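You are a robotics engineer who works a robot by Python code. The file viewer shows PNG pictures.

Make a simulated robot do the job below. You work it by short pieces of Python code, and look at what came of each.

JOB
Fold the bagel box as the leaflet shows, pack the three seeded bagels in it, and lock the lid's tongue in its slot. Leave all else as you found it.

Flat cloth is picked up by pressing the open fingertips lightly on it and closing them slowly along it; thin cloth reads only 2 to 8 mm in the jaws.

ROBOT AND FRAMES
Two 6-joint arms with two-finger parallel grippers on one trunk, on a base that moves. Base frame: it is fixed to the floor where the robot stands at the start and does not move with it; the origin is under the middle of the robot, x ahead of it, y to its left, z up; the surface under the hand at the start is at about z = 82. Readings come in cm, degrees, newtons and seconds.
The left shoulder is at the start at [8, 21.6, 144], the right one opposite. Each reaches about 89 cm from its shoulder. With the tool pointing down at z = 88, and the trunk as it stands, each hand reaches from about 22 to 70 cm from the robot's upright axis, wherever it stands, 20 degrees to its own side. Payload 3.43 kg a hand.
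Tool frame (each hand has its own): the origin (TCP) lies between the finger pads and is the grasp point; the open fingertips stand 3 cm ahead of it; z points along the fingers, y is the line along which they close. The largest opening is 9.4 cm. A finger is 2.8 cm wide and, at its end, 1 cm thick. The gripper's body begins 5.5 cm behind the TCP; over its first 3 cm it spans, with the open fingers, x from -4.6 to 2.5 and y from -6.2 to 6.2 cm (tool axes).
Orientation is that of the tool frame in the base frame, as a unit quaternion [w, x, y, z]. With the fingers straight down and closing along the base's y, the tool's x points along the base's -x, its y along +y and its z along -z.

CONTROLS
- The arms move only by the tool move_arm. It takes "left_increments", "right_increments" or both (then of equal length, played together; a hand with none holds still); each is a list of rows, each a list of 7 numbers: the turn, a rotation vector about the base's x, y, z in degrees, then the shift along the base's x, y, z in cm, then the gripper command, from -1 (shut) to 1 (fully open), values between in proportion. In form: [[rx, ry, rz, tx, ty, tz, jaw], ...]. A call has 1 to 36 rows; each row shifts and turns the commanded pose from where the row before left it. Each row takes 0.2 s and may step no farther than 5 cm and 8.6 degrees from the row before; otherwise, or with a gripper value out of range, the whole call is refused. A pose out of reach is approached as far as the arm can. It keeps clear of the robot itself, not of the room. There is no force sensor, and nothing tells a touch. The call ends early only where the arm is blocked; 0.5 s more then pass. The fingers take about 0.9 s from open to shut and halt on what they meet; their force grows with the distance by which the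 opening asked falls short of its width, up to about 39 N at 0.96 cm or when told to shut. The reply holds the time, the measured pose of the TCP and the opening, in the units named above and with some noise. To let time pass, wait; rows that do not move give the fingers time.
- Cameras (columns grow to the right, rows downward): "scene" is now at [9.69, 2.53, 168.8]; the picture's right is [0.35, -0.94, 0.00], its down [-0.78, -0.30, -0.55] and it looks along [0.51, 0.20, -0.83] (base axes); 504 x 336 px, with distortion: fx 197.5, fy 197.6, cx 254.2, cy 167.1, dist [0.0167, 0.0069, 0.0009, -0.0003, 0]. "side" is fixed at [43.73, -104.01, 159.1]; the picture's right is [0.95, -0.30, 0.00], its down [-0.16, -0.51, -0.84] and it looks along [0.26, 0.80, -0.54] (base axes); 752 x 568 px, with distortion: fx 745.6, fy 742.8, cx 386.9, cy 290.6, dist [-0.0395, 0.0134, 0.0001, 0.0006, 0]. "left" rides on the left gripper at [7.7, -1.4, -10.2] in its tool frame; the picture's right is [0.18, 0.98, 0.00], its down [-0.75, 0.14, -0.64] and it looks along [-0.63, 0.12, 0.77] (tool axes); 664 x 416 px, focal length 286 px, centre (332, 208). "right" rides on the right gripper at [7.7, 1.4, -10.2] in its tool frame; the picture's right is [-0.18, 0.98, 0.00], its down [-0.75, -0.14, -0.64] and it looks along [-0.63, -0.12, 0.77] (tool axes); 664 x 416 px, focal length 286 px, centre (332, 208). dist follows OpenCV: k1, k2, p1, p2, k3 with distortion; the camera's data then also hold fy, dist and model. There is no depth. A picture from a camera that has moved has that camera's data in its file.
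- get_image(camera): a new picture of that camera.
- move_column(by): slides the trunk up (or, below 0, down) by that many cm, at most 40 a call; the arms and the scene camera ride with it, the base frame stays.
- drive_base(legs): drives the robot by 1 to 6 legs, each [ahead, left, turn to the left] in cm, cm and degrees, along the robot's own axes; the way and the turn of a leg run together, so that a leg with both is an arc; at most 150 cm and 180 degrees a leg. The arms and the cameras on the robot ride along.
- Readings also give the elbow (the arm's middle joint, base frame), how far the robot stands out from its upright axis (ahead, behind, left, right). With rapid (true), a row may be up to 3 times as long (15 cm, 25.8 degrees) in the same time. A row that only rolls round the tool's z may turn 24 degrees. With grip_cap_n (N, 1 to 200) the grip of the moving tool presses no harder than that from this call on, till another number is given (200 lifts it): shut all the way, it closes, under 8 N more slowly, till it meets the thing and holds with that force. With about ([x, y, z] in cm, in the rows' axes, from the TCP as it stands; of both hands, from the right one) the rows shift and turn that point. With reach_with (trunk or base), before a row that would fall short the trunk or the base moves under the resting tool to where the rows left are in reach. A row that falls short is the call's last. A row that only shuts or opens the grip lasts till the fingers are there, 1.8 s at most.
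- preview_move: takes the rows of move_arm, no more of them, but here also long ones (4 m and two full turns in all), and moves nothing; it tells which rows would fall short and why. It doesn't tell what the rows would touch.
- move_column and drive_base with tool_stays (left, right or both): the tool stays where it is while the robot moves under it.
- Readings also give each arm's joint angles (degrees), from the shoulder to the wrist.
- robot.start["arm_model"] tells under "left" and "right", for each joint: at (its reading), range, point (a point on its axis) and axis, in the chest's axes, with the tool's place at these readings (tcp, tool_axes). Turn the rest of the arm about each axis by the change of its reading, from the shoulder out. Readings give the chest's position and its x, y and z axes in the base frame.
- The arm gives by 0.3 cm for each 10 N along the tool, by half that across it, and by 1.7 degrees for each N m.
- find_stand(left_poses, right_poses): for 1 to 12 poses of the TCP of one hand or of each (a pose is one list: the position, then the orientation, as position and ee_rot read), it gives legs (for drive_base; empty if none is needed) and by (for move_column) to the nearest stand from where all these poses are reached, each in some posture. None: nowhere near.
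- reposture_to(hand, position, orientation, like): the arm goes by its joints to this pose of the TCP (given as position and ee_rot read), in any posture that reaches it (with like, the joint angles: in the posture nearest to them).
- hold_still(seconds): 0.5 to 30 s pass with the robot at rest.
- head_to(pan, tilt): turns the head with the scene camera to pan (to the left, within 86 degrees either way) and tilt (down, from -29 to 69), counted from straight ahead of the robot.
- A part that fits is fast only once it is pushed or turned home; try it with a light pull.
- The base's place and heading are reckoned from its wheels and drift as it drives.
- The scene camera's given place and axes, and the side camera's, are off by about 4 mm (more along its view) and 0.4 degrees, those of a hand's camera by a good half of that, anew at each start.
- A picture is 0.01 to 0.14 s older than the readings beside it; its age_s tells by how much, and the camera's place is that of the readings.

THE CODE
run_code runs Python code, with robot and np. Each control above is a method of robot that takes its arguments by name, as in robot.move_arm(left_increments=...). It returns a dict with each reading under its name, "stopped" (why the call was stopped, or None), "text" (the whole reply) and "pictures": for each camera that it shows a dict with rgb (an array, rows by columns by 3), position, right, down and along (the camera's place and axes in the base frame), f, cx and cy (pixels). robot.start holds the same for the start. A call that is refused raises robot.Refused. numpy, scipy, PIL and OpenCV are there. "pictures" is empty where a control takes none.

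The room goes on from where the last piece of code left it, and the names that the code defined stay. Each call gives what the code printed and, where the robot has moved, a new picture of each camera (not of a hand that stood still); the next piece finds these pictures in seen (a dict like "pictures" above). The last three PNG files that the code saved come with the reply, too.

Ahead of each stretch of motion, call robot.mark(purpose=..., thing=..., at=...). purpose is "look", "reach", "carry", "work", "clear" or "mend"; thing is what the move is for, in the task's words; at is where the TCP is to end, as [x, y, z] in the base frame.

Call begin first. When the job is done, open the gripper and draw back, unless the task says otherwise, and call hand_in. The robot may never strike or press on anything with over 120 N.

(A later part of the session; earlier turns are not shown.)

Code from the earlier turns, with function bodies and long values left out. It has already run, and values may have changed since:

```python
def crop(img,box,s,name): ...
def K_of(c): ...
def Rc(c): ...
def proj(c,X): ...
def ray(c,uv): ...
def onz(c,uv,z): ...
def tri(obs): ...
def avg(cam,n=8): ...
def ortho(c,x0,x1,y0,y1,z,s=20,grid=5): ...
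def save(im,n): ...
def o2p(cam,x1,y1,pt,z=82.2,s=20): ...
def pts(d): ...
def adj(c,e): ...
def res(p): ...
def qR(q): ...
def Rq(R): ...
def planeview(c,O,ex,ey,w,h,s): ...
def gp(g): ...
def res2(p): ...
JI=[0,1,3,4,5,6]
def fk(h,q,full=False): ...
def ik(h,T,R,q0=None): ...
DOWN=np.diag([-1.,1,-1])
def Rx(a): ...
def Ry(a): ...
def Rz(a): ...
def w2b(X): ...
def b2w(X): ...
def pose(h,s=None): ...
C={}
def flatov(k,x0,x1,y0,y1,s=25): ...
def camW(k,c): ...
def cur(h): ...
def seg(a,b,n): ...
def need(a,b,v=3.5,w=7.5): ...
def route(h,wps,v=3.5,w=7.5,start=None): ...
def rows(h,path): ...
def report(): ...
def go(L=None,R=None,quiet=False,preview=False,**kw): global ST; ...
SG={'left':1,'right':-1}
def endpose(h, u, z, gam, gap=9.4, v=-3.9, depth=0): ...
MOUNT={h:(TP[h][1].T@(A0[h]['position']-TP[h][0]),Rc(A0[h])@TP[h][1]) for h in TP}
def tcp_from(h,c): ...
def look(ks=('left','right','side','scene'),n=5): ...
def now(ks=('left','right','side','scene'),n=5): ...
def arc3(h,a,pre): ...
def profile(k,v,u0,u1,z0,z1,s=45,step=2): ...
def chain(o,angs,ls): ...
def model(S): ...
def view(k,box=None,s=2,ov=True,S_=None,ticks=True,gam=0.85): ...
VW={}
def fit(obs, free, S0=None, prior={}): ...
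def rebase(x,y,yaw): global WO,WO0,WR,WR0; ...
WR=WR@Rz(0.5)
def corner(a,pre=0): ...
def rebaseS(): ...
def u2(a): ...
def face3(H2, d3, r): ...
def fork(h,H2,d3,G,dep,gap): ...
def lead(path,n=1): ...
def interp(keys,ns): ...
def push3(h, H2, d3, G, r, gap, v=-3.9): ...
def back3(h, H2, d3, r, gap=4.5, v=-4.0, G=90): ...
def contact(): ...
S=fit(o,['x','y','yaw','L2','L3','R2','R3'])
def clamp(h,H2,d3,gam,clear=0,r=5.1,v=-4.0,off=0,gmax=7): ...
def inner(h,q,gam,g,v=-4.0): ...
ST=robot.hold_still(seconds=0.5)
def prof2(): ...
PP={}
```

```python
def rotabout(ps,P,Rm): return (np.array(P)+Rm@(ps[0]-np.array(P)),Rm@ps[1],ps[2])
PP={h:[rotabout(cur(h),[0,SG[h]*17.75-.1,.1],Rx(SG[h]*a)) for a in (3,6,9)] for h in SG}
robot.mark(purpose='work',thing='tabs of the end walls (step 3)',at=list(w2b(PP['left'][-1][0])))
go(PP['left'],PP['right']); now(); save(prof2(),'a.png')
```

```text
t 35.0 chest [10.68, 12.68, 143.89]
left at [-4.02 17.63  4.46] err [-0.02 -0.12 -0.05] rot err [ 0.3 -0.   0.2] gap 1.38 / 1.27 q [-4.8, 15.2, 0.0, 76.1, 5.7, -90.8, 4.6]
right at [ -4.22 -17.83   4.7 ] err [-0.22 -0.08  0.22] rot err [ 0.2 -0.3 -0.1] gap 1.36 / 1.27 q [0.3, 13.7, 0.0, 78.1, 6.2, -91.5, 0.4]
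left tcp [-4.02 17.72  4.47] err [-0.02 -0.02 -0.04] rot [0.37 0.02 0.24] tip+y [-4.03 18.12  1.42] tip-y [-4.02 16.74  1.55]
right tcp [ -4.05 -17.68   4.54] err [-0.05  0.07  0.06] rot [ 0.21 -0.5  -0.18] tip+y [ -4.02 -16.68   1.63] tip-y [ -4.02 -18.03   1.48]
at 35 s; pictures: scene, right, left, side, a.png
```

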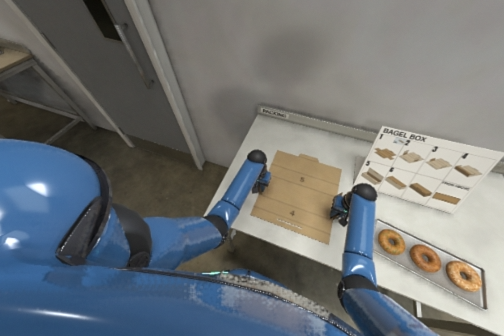

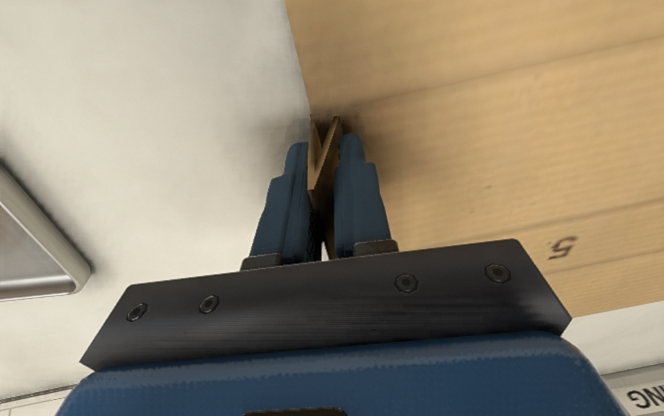

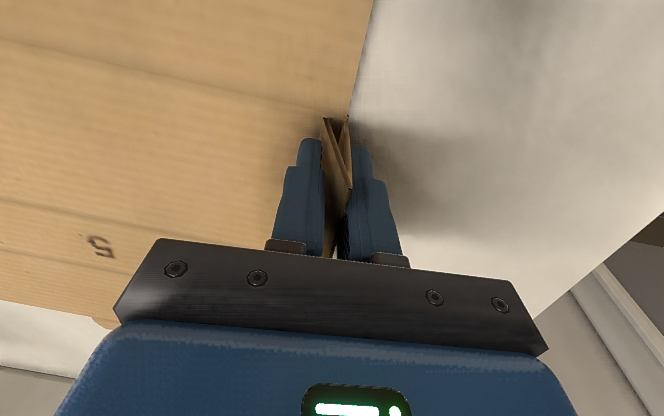

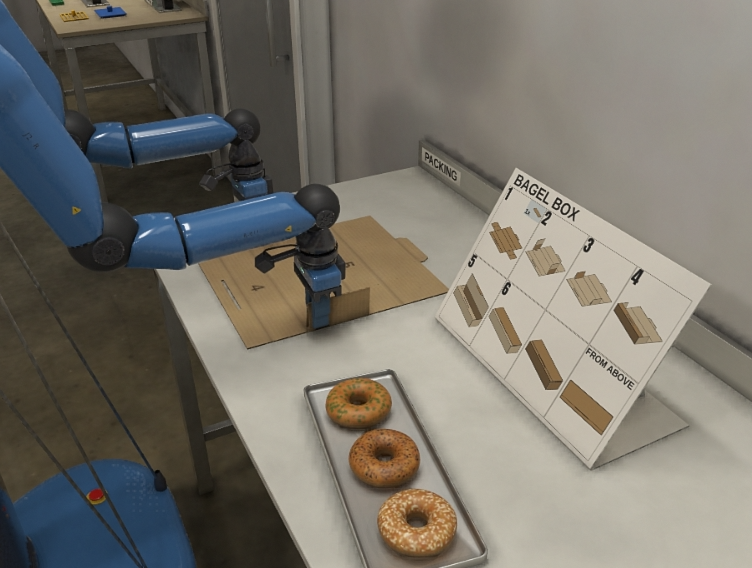

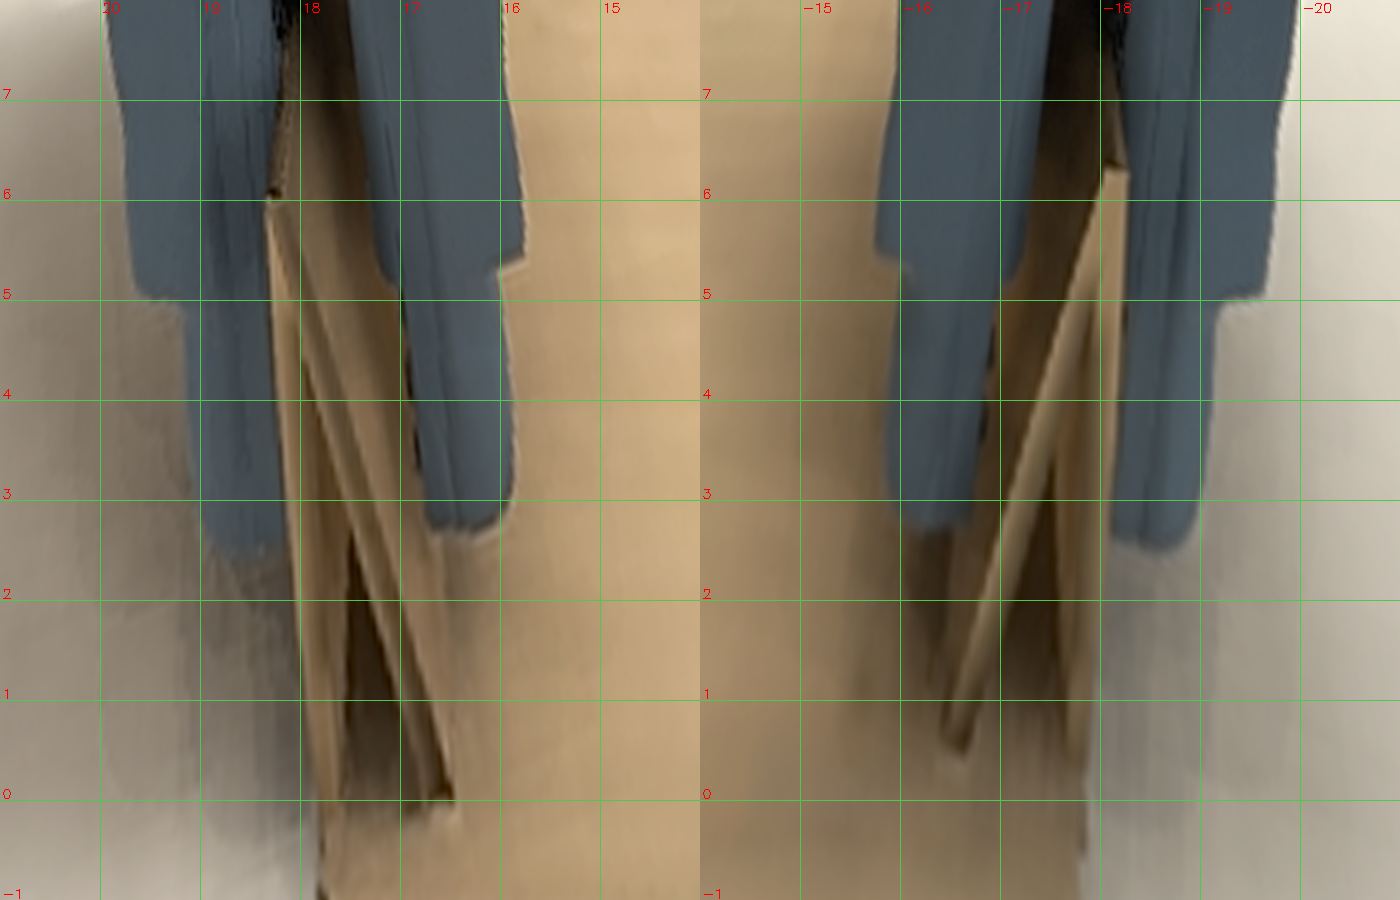

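```python
PP={h:[rotabout(cur(h),[0,SG[h]*17.75-.05,.1],Rx(SG[h]*a)) for a in (2,4,6)] for h in SG}
go(PP['left'],PP['right']); now(); save(prof2(),'a.png')
```

```text
t 36.0 chest [10.67, 12.68, 143.89]
left at [-3.99 17.31  4.52] err [0.01 0.03 0.03] rot err [-0.  -0.1 -0. ] gap 1.38 / 1.27 q [-7.9, 15.7, 0.0, 75.4, 0.0, -91.1, 7.4]
right at [ -4.14 -17.35   4.59] err [-0.14 -0.06  0.14] rot err [ 0.2 -0.2  0.1] gap 1.38 / 1.27 q [-2.9, 14.0, 0.0, 77.9, 0.2, -91.7, 3.6]
left tcp [-4.01 17.18  4.44] err [-0.01 -0.11 -0.05] rot [ 0.03 -0.05 -0.05] tip+y [-4.01 17.87  1.44] tip-y [-4.01 16.49  1.44]
right tcp [ -4.11 -17.33   4.42] err [-0.11 -0.04 -0.03] rot [ 0.2  -0.36 -0.19] tip+y [ -4.09 -16.63   1.42] tip-y [ -4.09 -18.01   1.42]
at 36 s; pictures: scene, right, left, side, a.png
```

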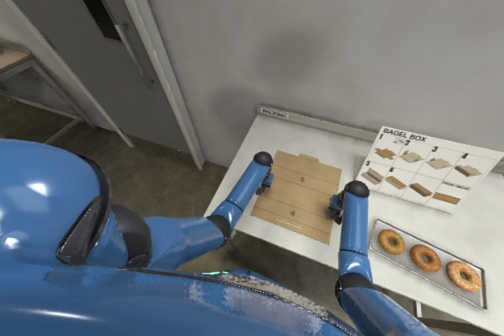

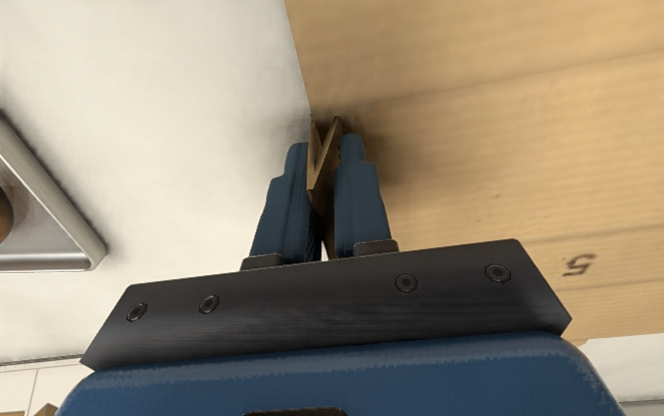

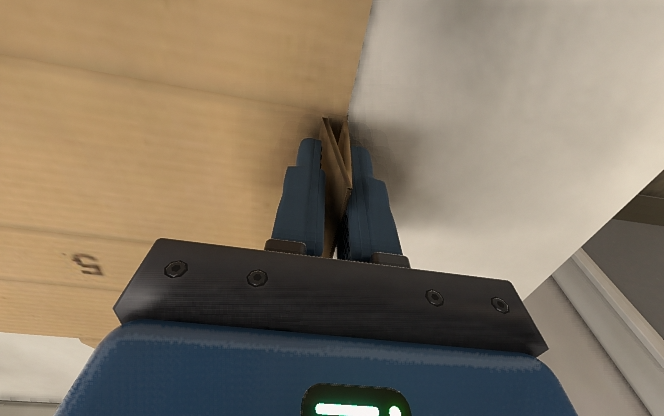

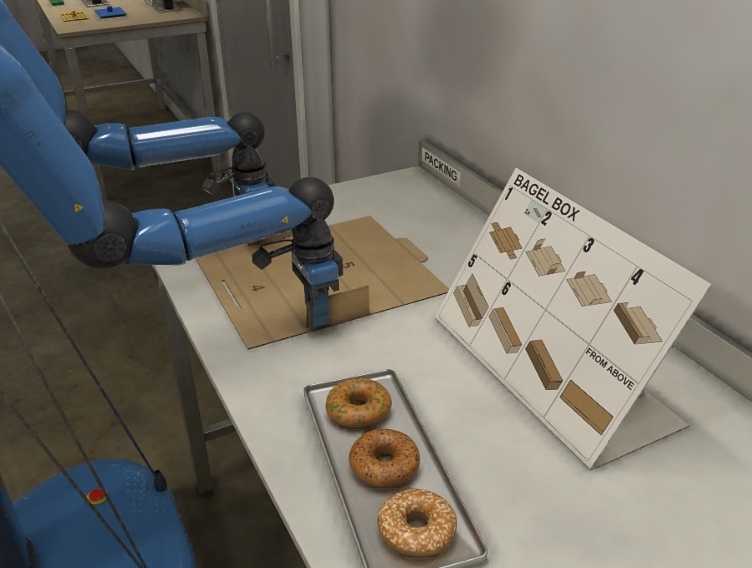

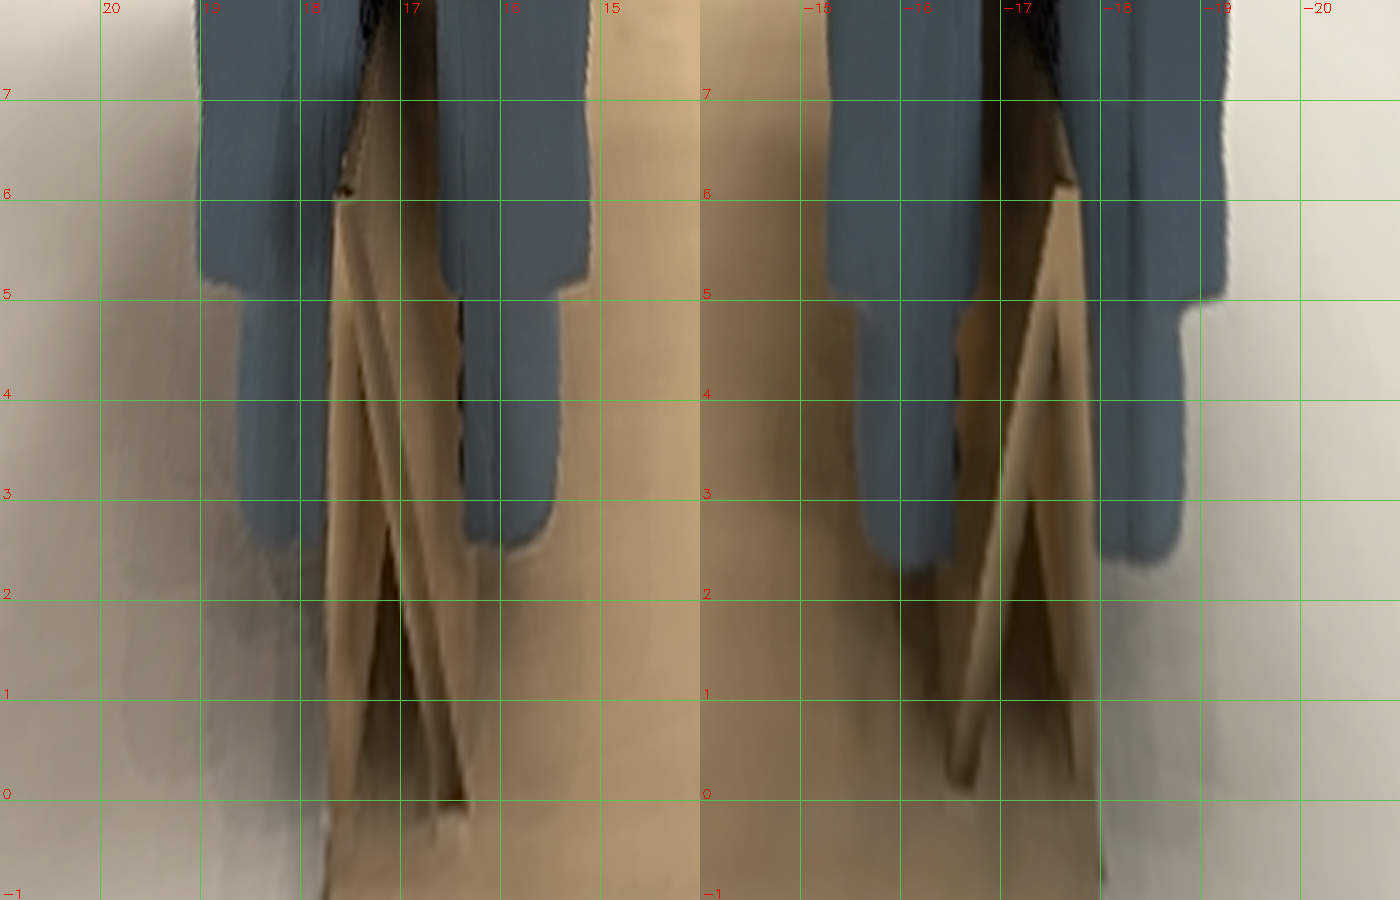

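```python
robot.mark(purpose='clear',thing='end walls',at=list(w2b(cur('left')[0])))
PP={h:[(cur(h)[0],cur(h)[1],3.4)]*2 for h in SG}
go(PP['left'],PP['right']); now(); save(prof2(),'a.png')
```

```text
t 36.9 chest [10.66, 12.67, 143.89]
left at [-3.9  17.06  4.46] err [ 0.1  -0.22 -0.03] rot err [-0.  -0.1  0.1] gap 3.39 / 3.4 q [-8.1, 15.8, 0.0, 75.3, 0.0, -91.1, 7.5]
right at [ -4.11 -17.3    4.65] err [-0.11 -0.01  0.2 ] rot err [ 0.2 -0.1  0.1] gap 3.38 / 3.4 q [-3.1, 14.1, 0.0, 77.9, 0.2, -91.7, 3.7]
left tcp [-4.04 17.18  4.4 ] err [-0.04 -0.1  -0.09] rot [ 0.11  0.1  -0.1 ] tip+y [-4.04 18.88  1.4 ] tip-y [-4.05 15.49  1.4 ]
right tcp [ -4.12 -17.22   4.44] err [-0.12  0.07 -0.01] rot [ 0.24 -0.29 -0.13] tip+y [ -4.1  -15.52   1.45] tip-y [ -4.11 -18.9    1.43]
at 37 s; pictures: scene, right, left, side, a.png
```

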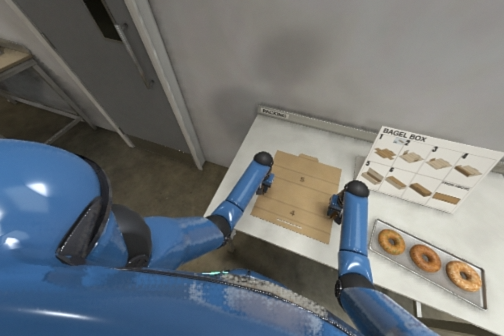

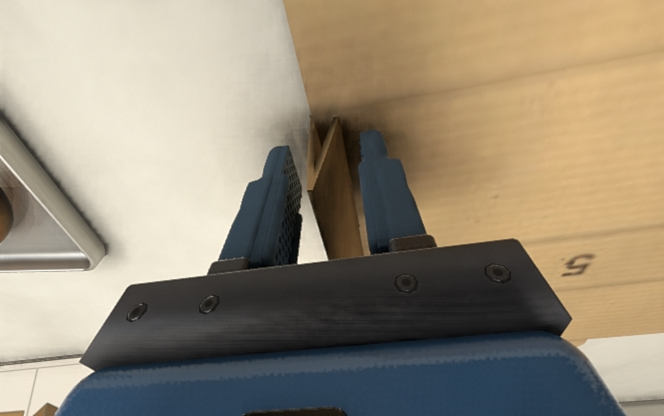

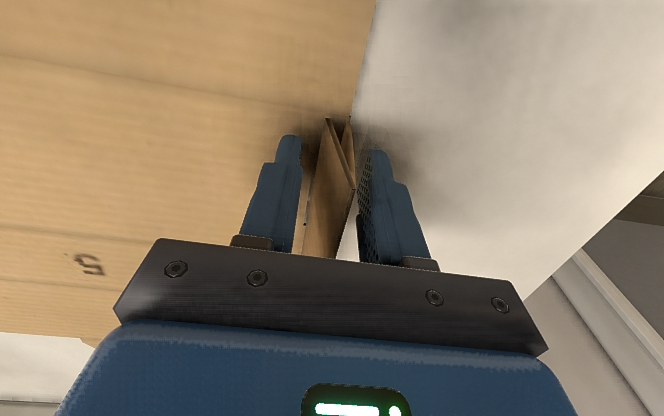

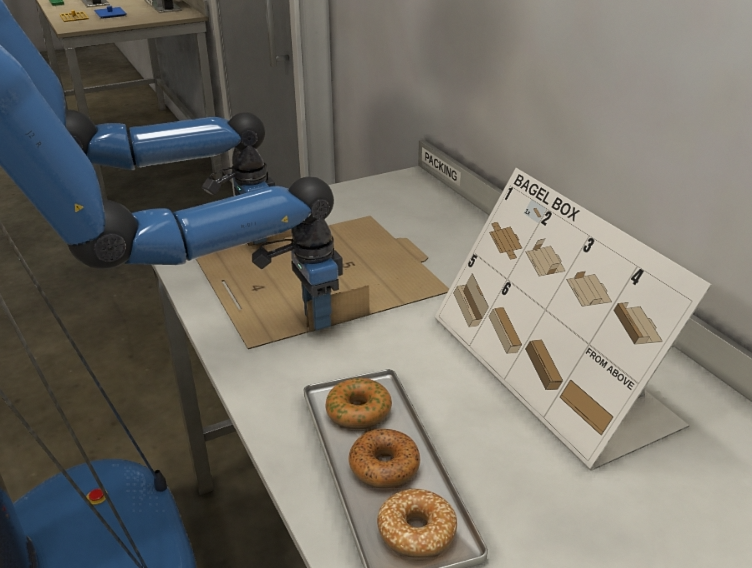

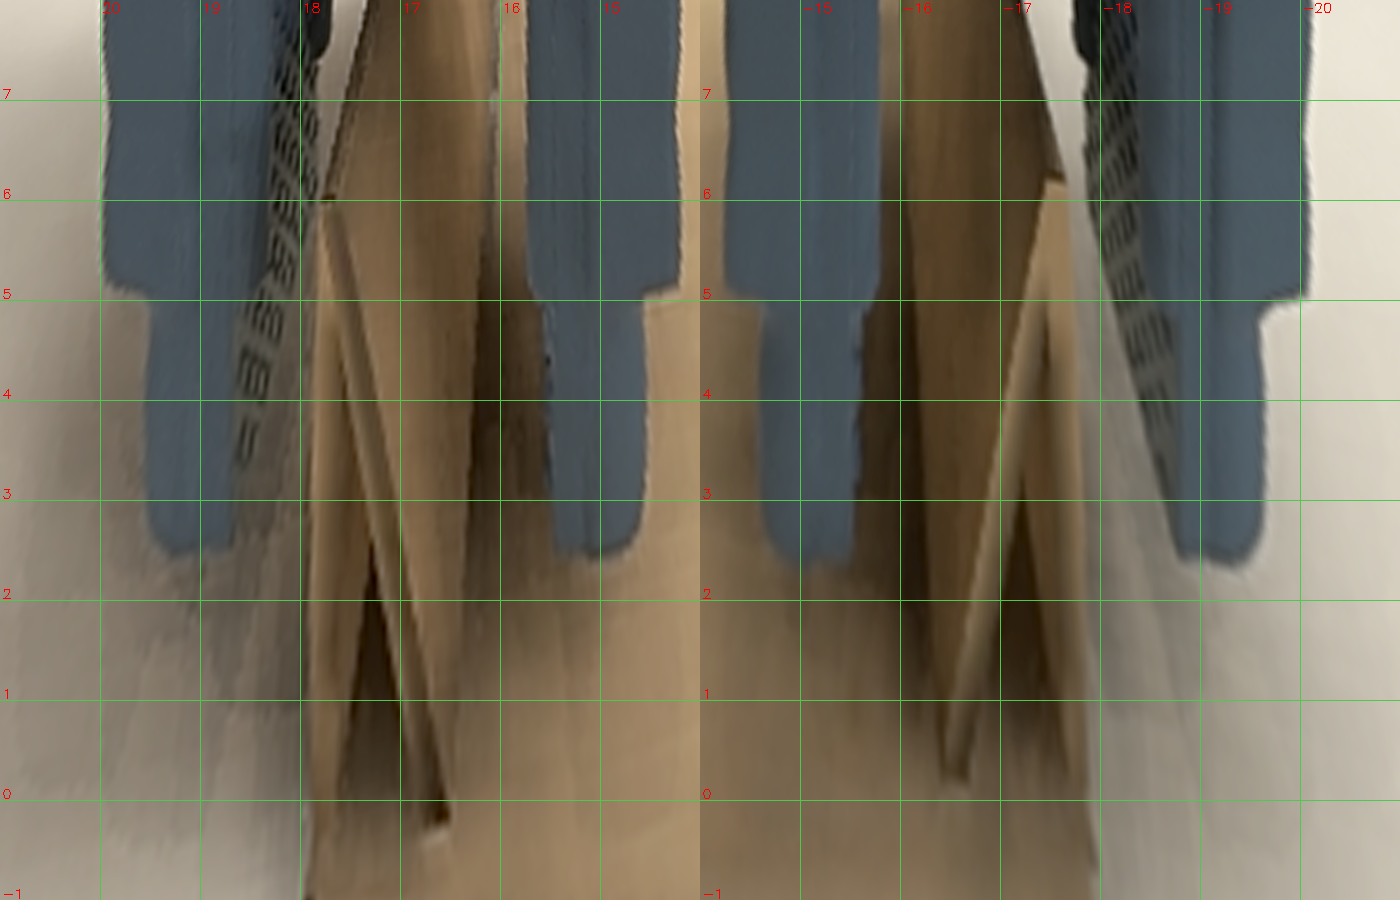

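```python
S.update(x=0,y=-0.04,yaw=0,L2=90,R2=90,L3=169,R3=169)
def pitched(p): return Ry(-p)@DOWN
print(pitched(48)[:,2])
def gripend(h,p,g): 
    R=pitched(p); return (np.array([0.3,SG[h]*17.24-.04,2.3])-3*R[:,2],R,g)
def rock(h,th,dv,lift=.15,g=1.05):
    x,R,_=rotabout(gripend(h,48,g),[6.08,0,.1],Ry(th)); return (x+[dv,0,lift],R,g)
G1={h:route(h,[gripend(h,48,3.4)]) for h in SG}
ups=[(7,0),(15,0),(23,-.5),(31,-1),(39,-1.7),(47,-2.4),(55,-3.1),(62,-3.8),(68,-4.3)]
downs=[(62,-4.8),(54,-5.8),(46,-6.9),(38,-8),(30,-9),(22,-10),(14,-10.8),(7,-11.3)]
G2={h:[rock(h,a,b) for a,b in ups] for h in SG}
G3={h:[rock(h,a,b) for a,b in downs]+[rock(h,2,-11.5,.1),rock(h,0,-11.5,0)] for h in SG}
go(G1['left']+G2['left']+G3['left'],G1['right']+G2['right']+G3['right'],preview=True)
def chest_w(): return b2w(ST['chest position']),WR.T@np.array(ST['chest axes']).T
def check(h,path,dz=0,every=1):
    o,Rch=chest_w(); q=np.array(ST[h+'_joint angles'])[JI]
    for i,(x,R,g) in enumerate(path):
        q,e=ik(h,Rch.T@(x-o-[0,0,dz]),Rch.T@R,q)
        if i%every==0 or e>.05 or i==len(path)-1: print(i,np.round(x,1),q.round(),round(e,2),'cam z',round((x+R@MOUNT[h][0])[2],1))
check('left',G1['left']+G2['left']+G3['left'],every=3)
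save(ortho(C['side'],-30,30,-70,40,0,s=12),'a.png')
```

```text
[ 0.74314483  0.         -0.66913061]
every row is in reach
0 [-3.7 17.3  4.5] [ -8.  12.  80.  -1. -85.   8.] 0.0 cam z 13.7
3 [-2.8 17.2  4.4] [-10.   2.  88.  -5. -64.  10.] 0.0 cam z 9.9
6 [-1.9 17.2  4.3] [-11.  -4.  87. -13. -36.  18.] 0.0 cam z 5.4
9 [-0.1 17.2  7.3] [ -9.   8.  88.  -4. -71.   9.] 0.0 cam z 13.3
12 [ 1.3 17.2  9. ] [ -7.  24.  71.  -0. -94.   7.] 0.0 cam z 19.1
15 [ 2.7 17.2  9.3] [ -6.  47.  29.   2. -96.   6.] 0.0 cam z 21.5
18 [-3.4 17.2  8.9] [ -8.  15.  84.  -0. -97.   7.] 0.0 cam z 18.9
21 [-9.8 17.2  7.2] [-12.  -8. 105.  -5. -71.  11.] 0.0 cam z 13.0
24 [-13.3  17.2   4.7] [-16. -21. 103. -18. -39.  25.] 0.0 cam z 6.3
25 [-13.4  17.2   4.3] [-17. -21. 102. -21. -36.  28.] 0.0 cam z 5.4
at 37 s; pictures: scene, side, a.png
```

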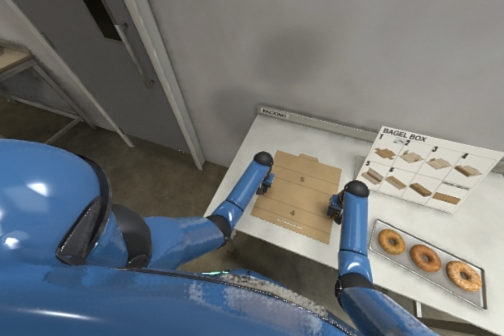

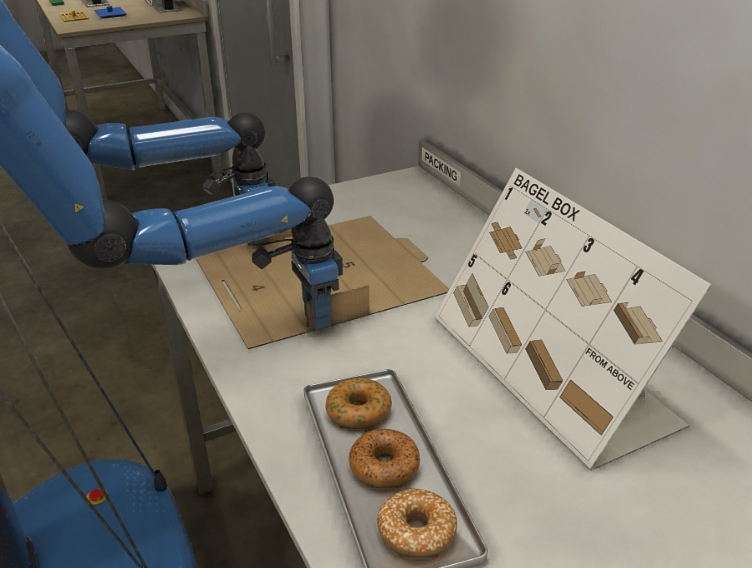

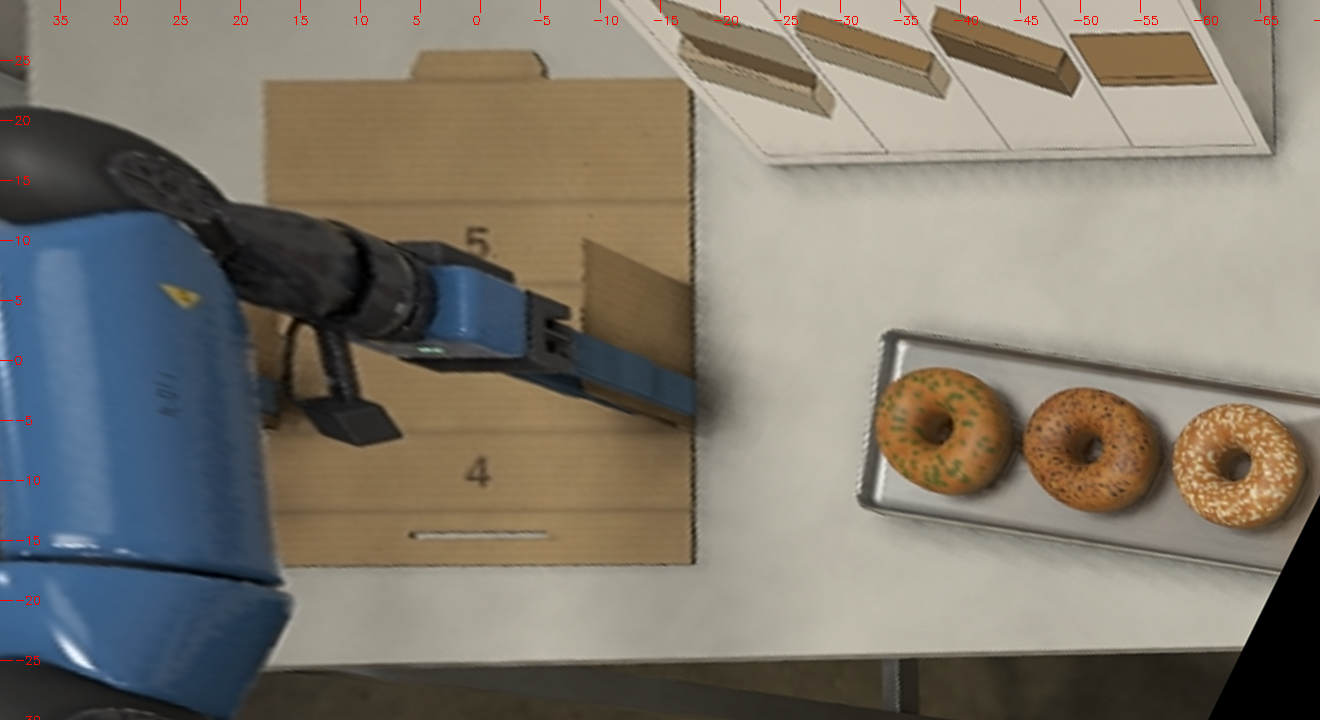

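```python
robot.mark(purpose='reach',thing='end walls of the box',at=list(w2b(G1['left'][-1][0])))
go(*[G1[h]+[gripend(h,48,1.05)] for h in SG]); now()
save(view('left',None,2),'a.png'); save(view('right',None,2),'b.png')
```

```text
t 39.4 chest [10.64, 12.66, 143.89]
left at [-1.83 17.09  4.27] err [ 0.1  -0.11 -0.04] rot err [-0.2  0.2 -0.1] gap 1.31 / 1.05 q [-10.8, -4.0, 0.0, 87.0, -12.7, -36.3, 17.3]
right at [ -2.03 -17.27   4.44] err [-0.1   0.01  0.13] rot err [ 0.2 -0.2  0.2] gap 1.35 / 1.05 q [-4.5, -5.8, 0.0, 88.9, -6.2, -35.2, 8.5]
left tcp [-1.96 17.36  4.24] err [-0.03  0.16 -0.06] rot [-0.04  0.27 -0.05] tip+y [ 0.26 18.01  2.23] tip-y [ 0.26 16.7   2.23]
right tcp [ -2.04 -17.32   4.44] err [-0.11 -0.04  0.13] rot [ 0.2  -0.36  0.13] tip+y [  0.2  -16.63   2.45] tip-y [  0.2  -17.98   2.44]
at 39 s; pictures: scene, right, left, side, a.png, b.png
```

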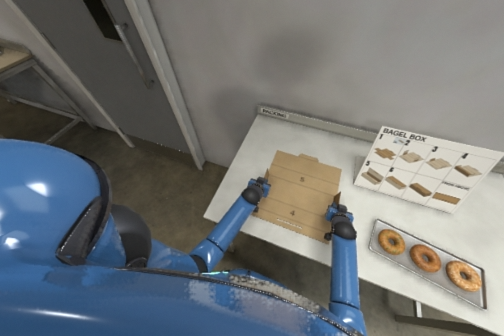

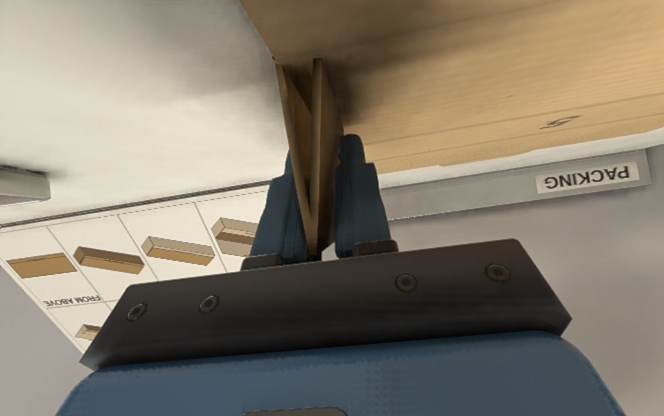

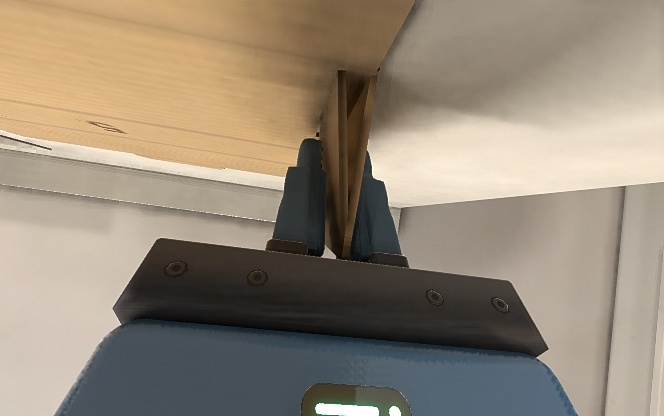

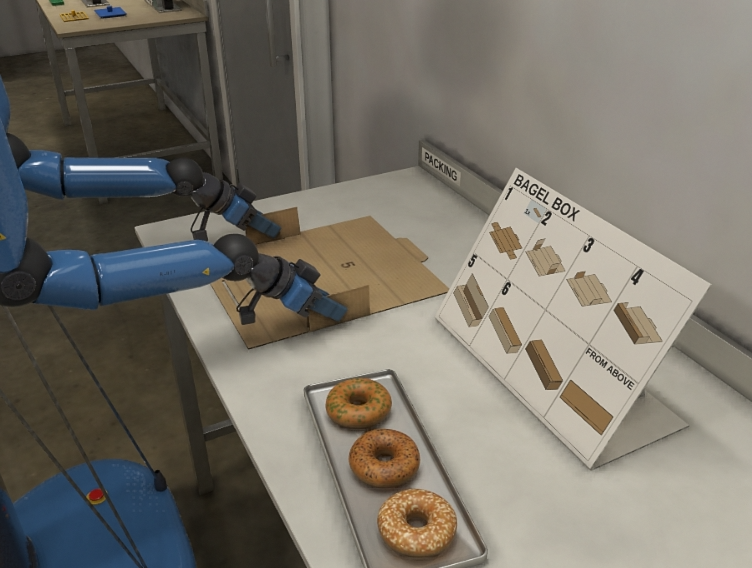

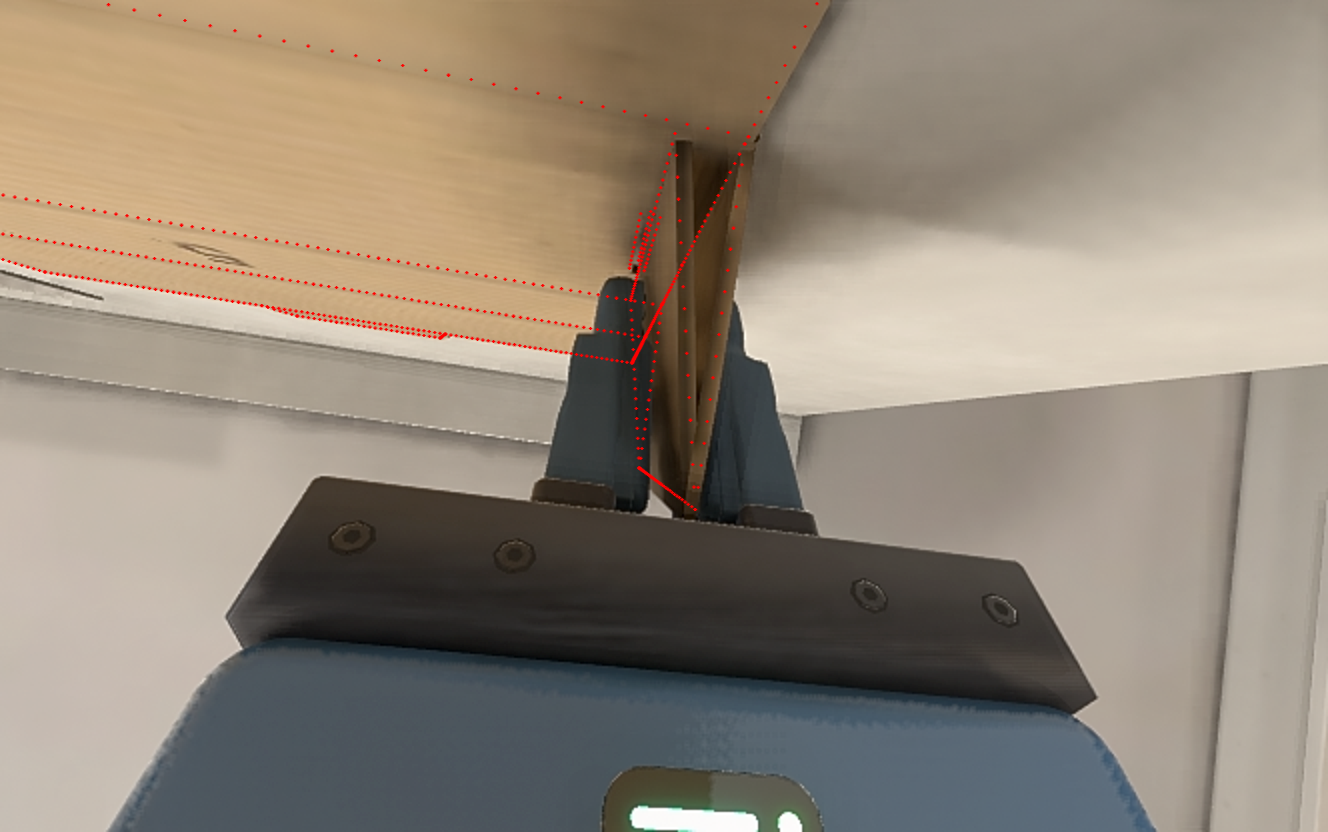

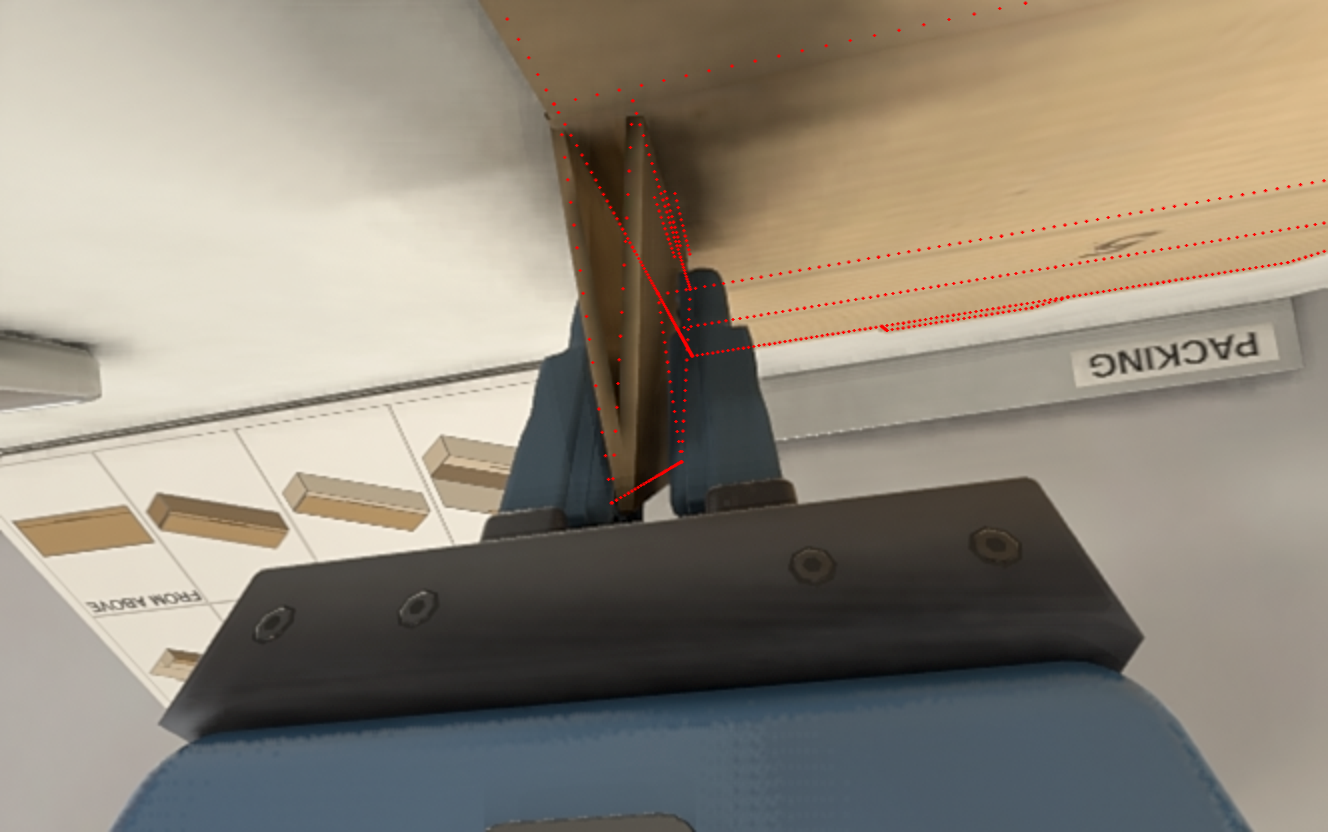

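```python
ups=[(6,0),(14,-.2),(22,-.7),(30,-1.4),(38,-2.2),(46,-3.1),(54,-4.1),(62,-5.1),(69,-6),(74,-6.6)]
G2={h:[rock(h,a,b) for a,b in ups] for h in SG}
check('left',G2['left'],every=9); check('right',G2['right'],every=9)
robot.mark(purpose='work',thing='back wall crease of the box',at=list(w2b(G2['left'][-1][0])))
go(G2['left'],G2['right']); now()
crop(C['side']['rgb'],(160,130,460,380),4,'a.png')
```

```text
0 [-1.4 17.2  5.3] [-10.  -2.  89.  -9. -46.  14.] 0.0 cam z 7.7
9 [ 1.3 17.2  9.1] [ -6.  54.  12.   2. -92.   5.] 0.22 cam z 21.7
0 [ -1.4 -17.3   5.3] [ -4.  -3.  90.  -5. -46.   7.] 0.0 cam z 7.7
9 [  1.3 -17.3   9.1] [ -2.  49.  22.   1. -97.   3.] 0.0 cam z 21.7
t 42.3 chest [10.81, 12.6, 143.86]
left at [ 1.11 17.19  9.15] err [-0.21 -0.01  0.04] rot err [-0.3 -0.3  0.2] gap 1.3 / 1.05 q [-6.1, 54.1, 0.0, 12.4, 2.7, -92.0, 5.2]
right at [  1.44 -17.38   9.29] err [ 0.13 -0.1   0.18] rot err [ 0.3 -0.3 -0.3] gap 1.34 / 1.05 q [-2.0, 46.9, 0.0, 27.3, 1.6, -99.8, 2.7]
left tcp [ 1.15 17.26  9.07] err [-0.17  0.06 -0.04] rot [-0.25 -0.21  0.21] tip+y [-0.16 17.89  6.37] tip-y [-0.15 16.59  6.37]
right tcp [  1.22 -17.37   9.02] err [-0.1  -0.09 -0.09] rot [ 0.36 -0.47 -0.39] tip+y [ -0.07 -16.68   6.32] tip-y [ -0.08 -18.02   6.31]
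at 42 s; pictures: scene, right, left, side, a.png
```

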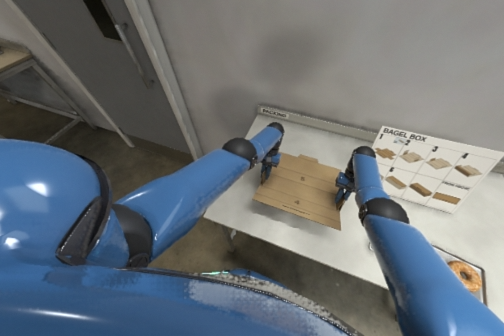

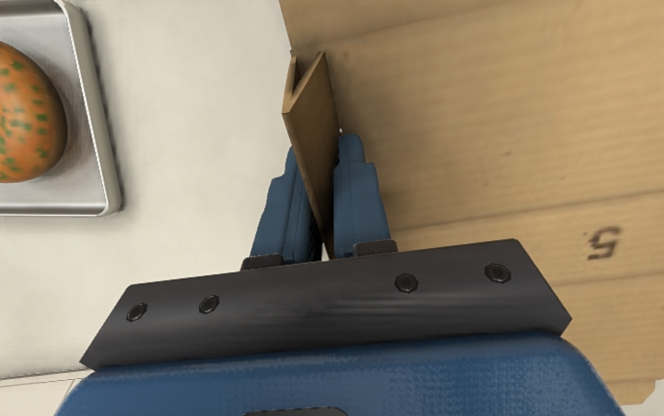

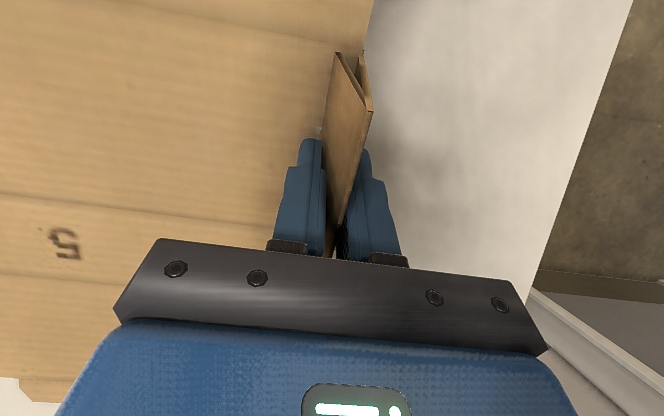

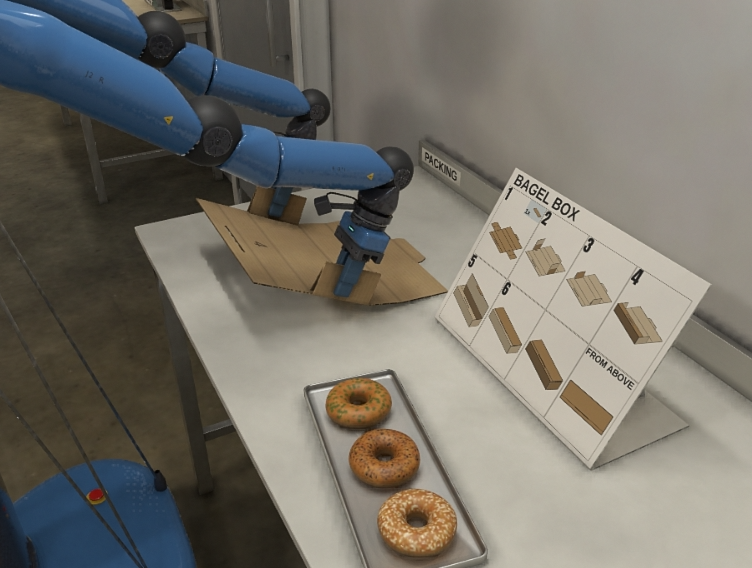

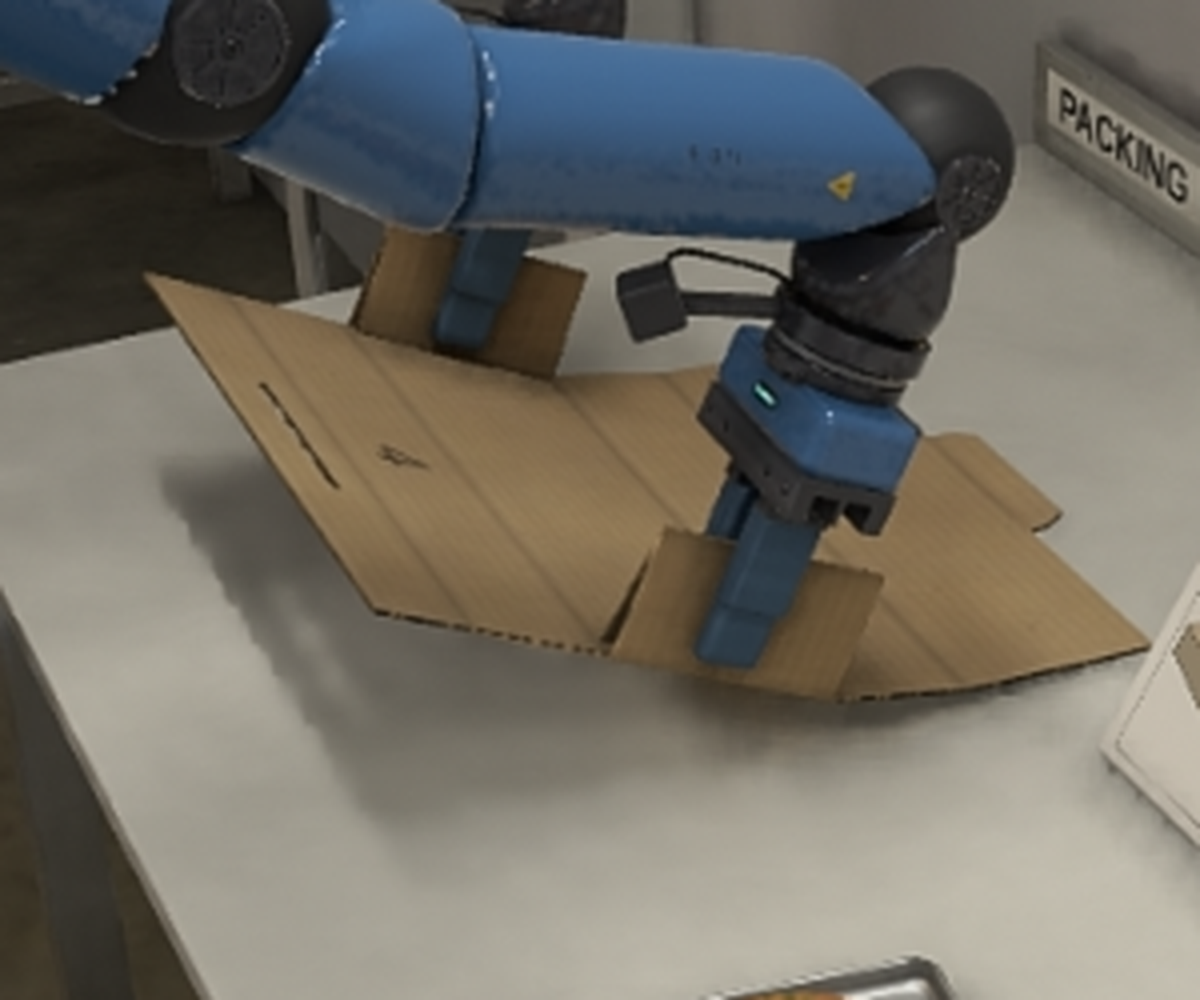

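```python
_model=model
def model(S):
    Q,Ed=_model({**S,'x':0,'y':0,'yaw':0,'z':0}); P=np.array([6.08,0,.1]); R=Rz(S['yaw']); o=np.array([S['x'],S['y'],S['z']]); Rp=Ry(S.get('pit',0))
    return {k:R@(P+Rp@(v-P))+o for k,v in Q.items()},Ed
S['pit']=33; VW['side']=((160,130,460,380),4)
St=fit([('side','F2R',(375,608)),('side','F2L',(145,273)),('side','RMF',(666,528)),('side','RMB',(884,573)),('side','LMB',(586,272)),('side','LIB',(555,377)),('side','RIB',(836,695)),('side','B2R',(1148,647)),('side','B1R',(962,684)),('side','T1R',(1060,514))],['x','y','z','pit','F1','B1','B2'],prior={})
save(view('side',(160,130,460,380),4,S_=St),'a.png'); save(view('left',None,2,S_=St),'b.png'); save(view('right',None,2,S_=St),'c.png')
```

```text
{'x': 0.12, 'y': 0.97, 'z': 1.61, 'pit': 27.3, 'F1': -1.37, 'B1': 14.49, 'B2': 8.69} res [-0.4  0.3  1.8  0.1 -0.6 -0.1 -0.3  1.2  1.3 -0.3 -1.5 -1.6 -1.9 -0.4
  0.9 -0.2  0.6  0.4  0.3  0.3]
at 42 s; pictures: a.png, b.png, c.png
```

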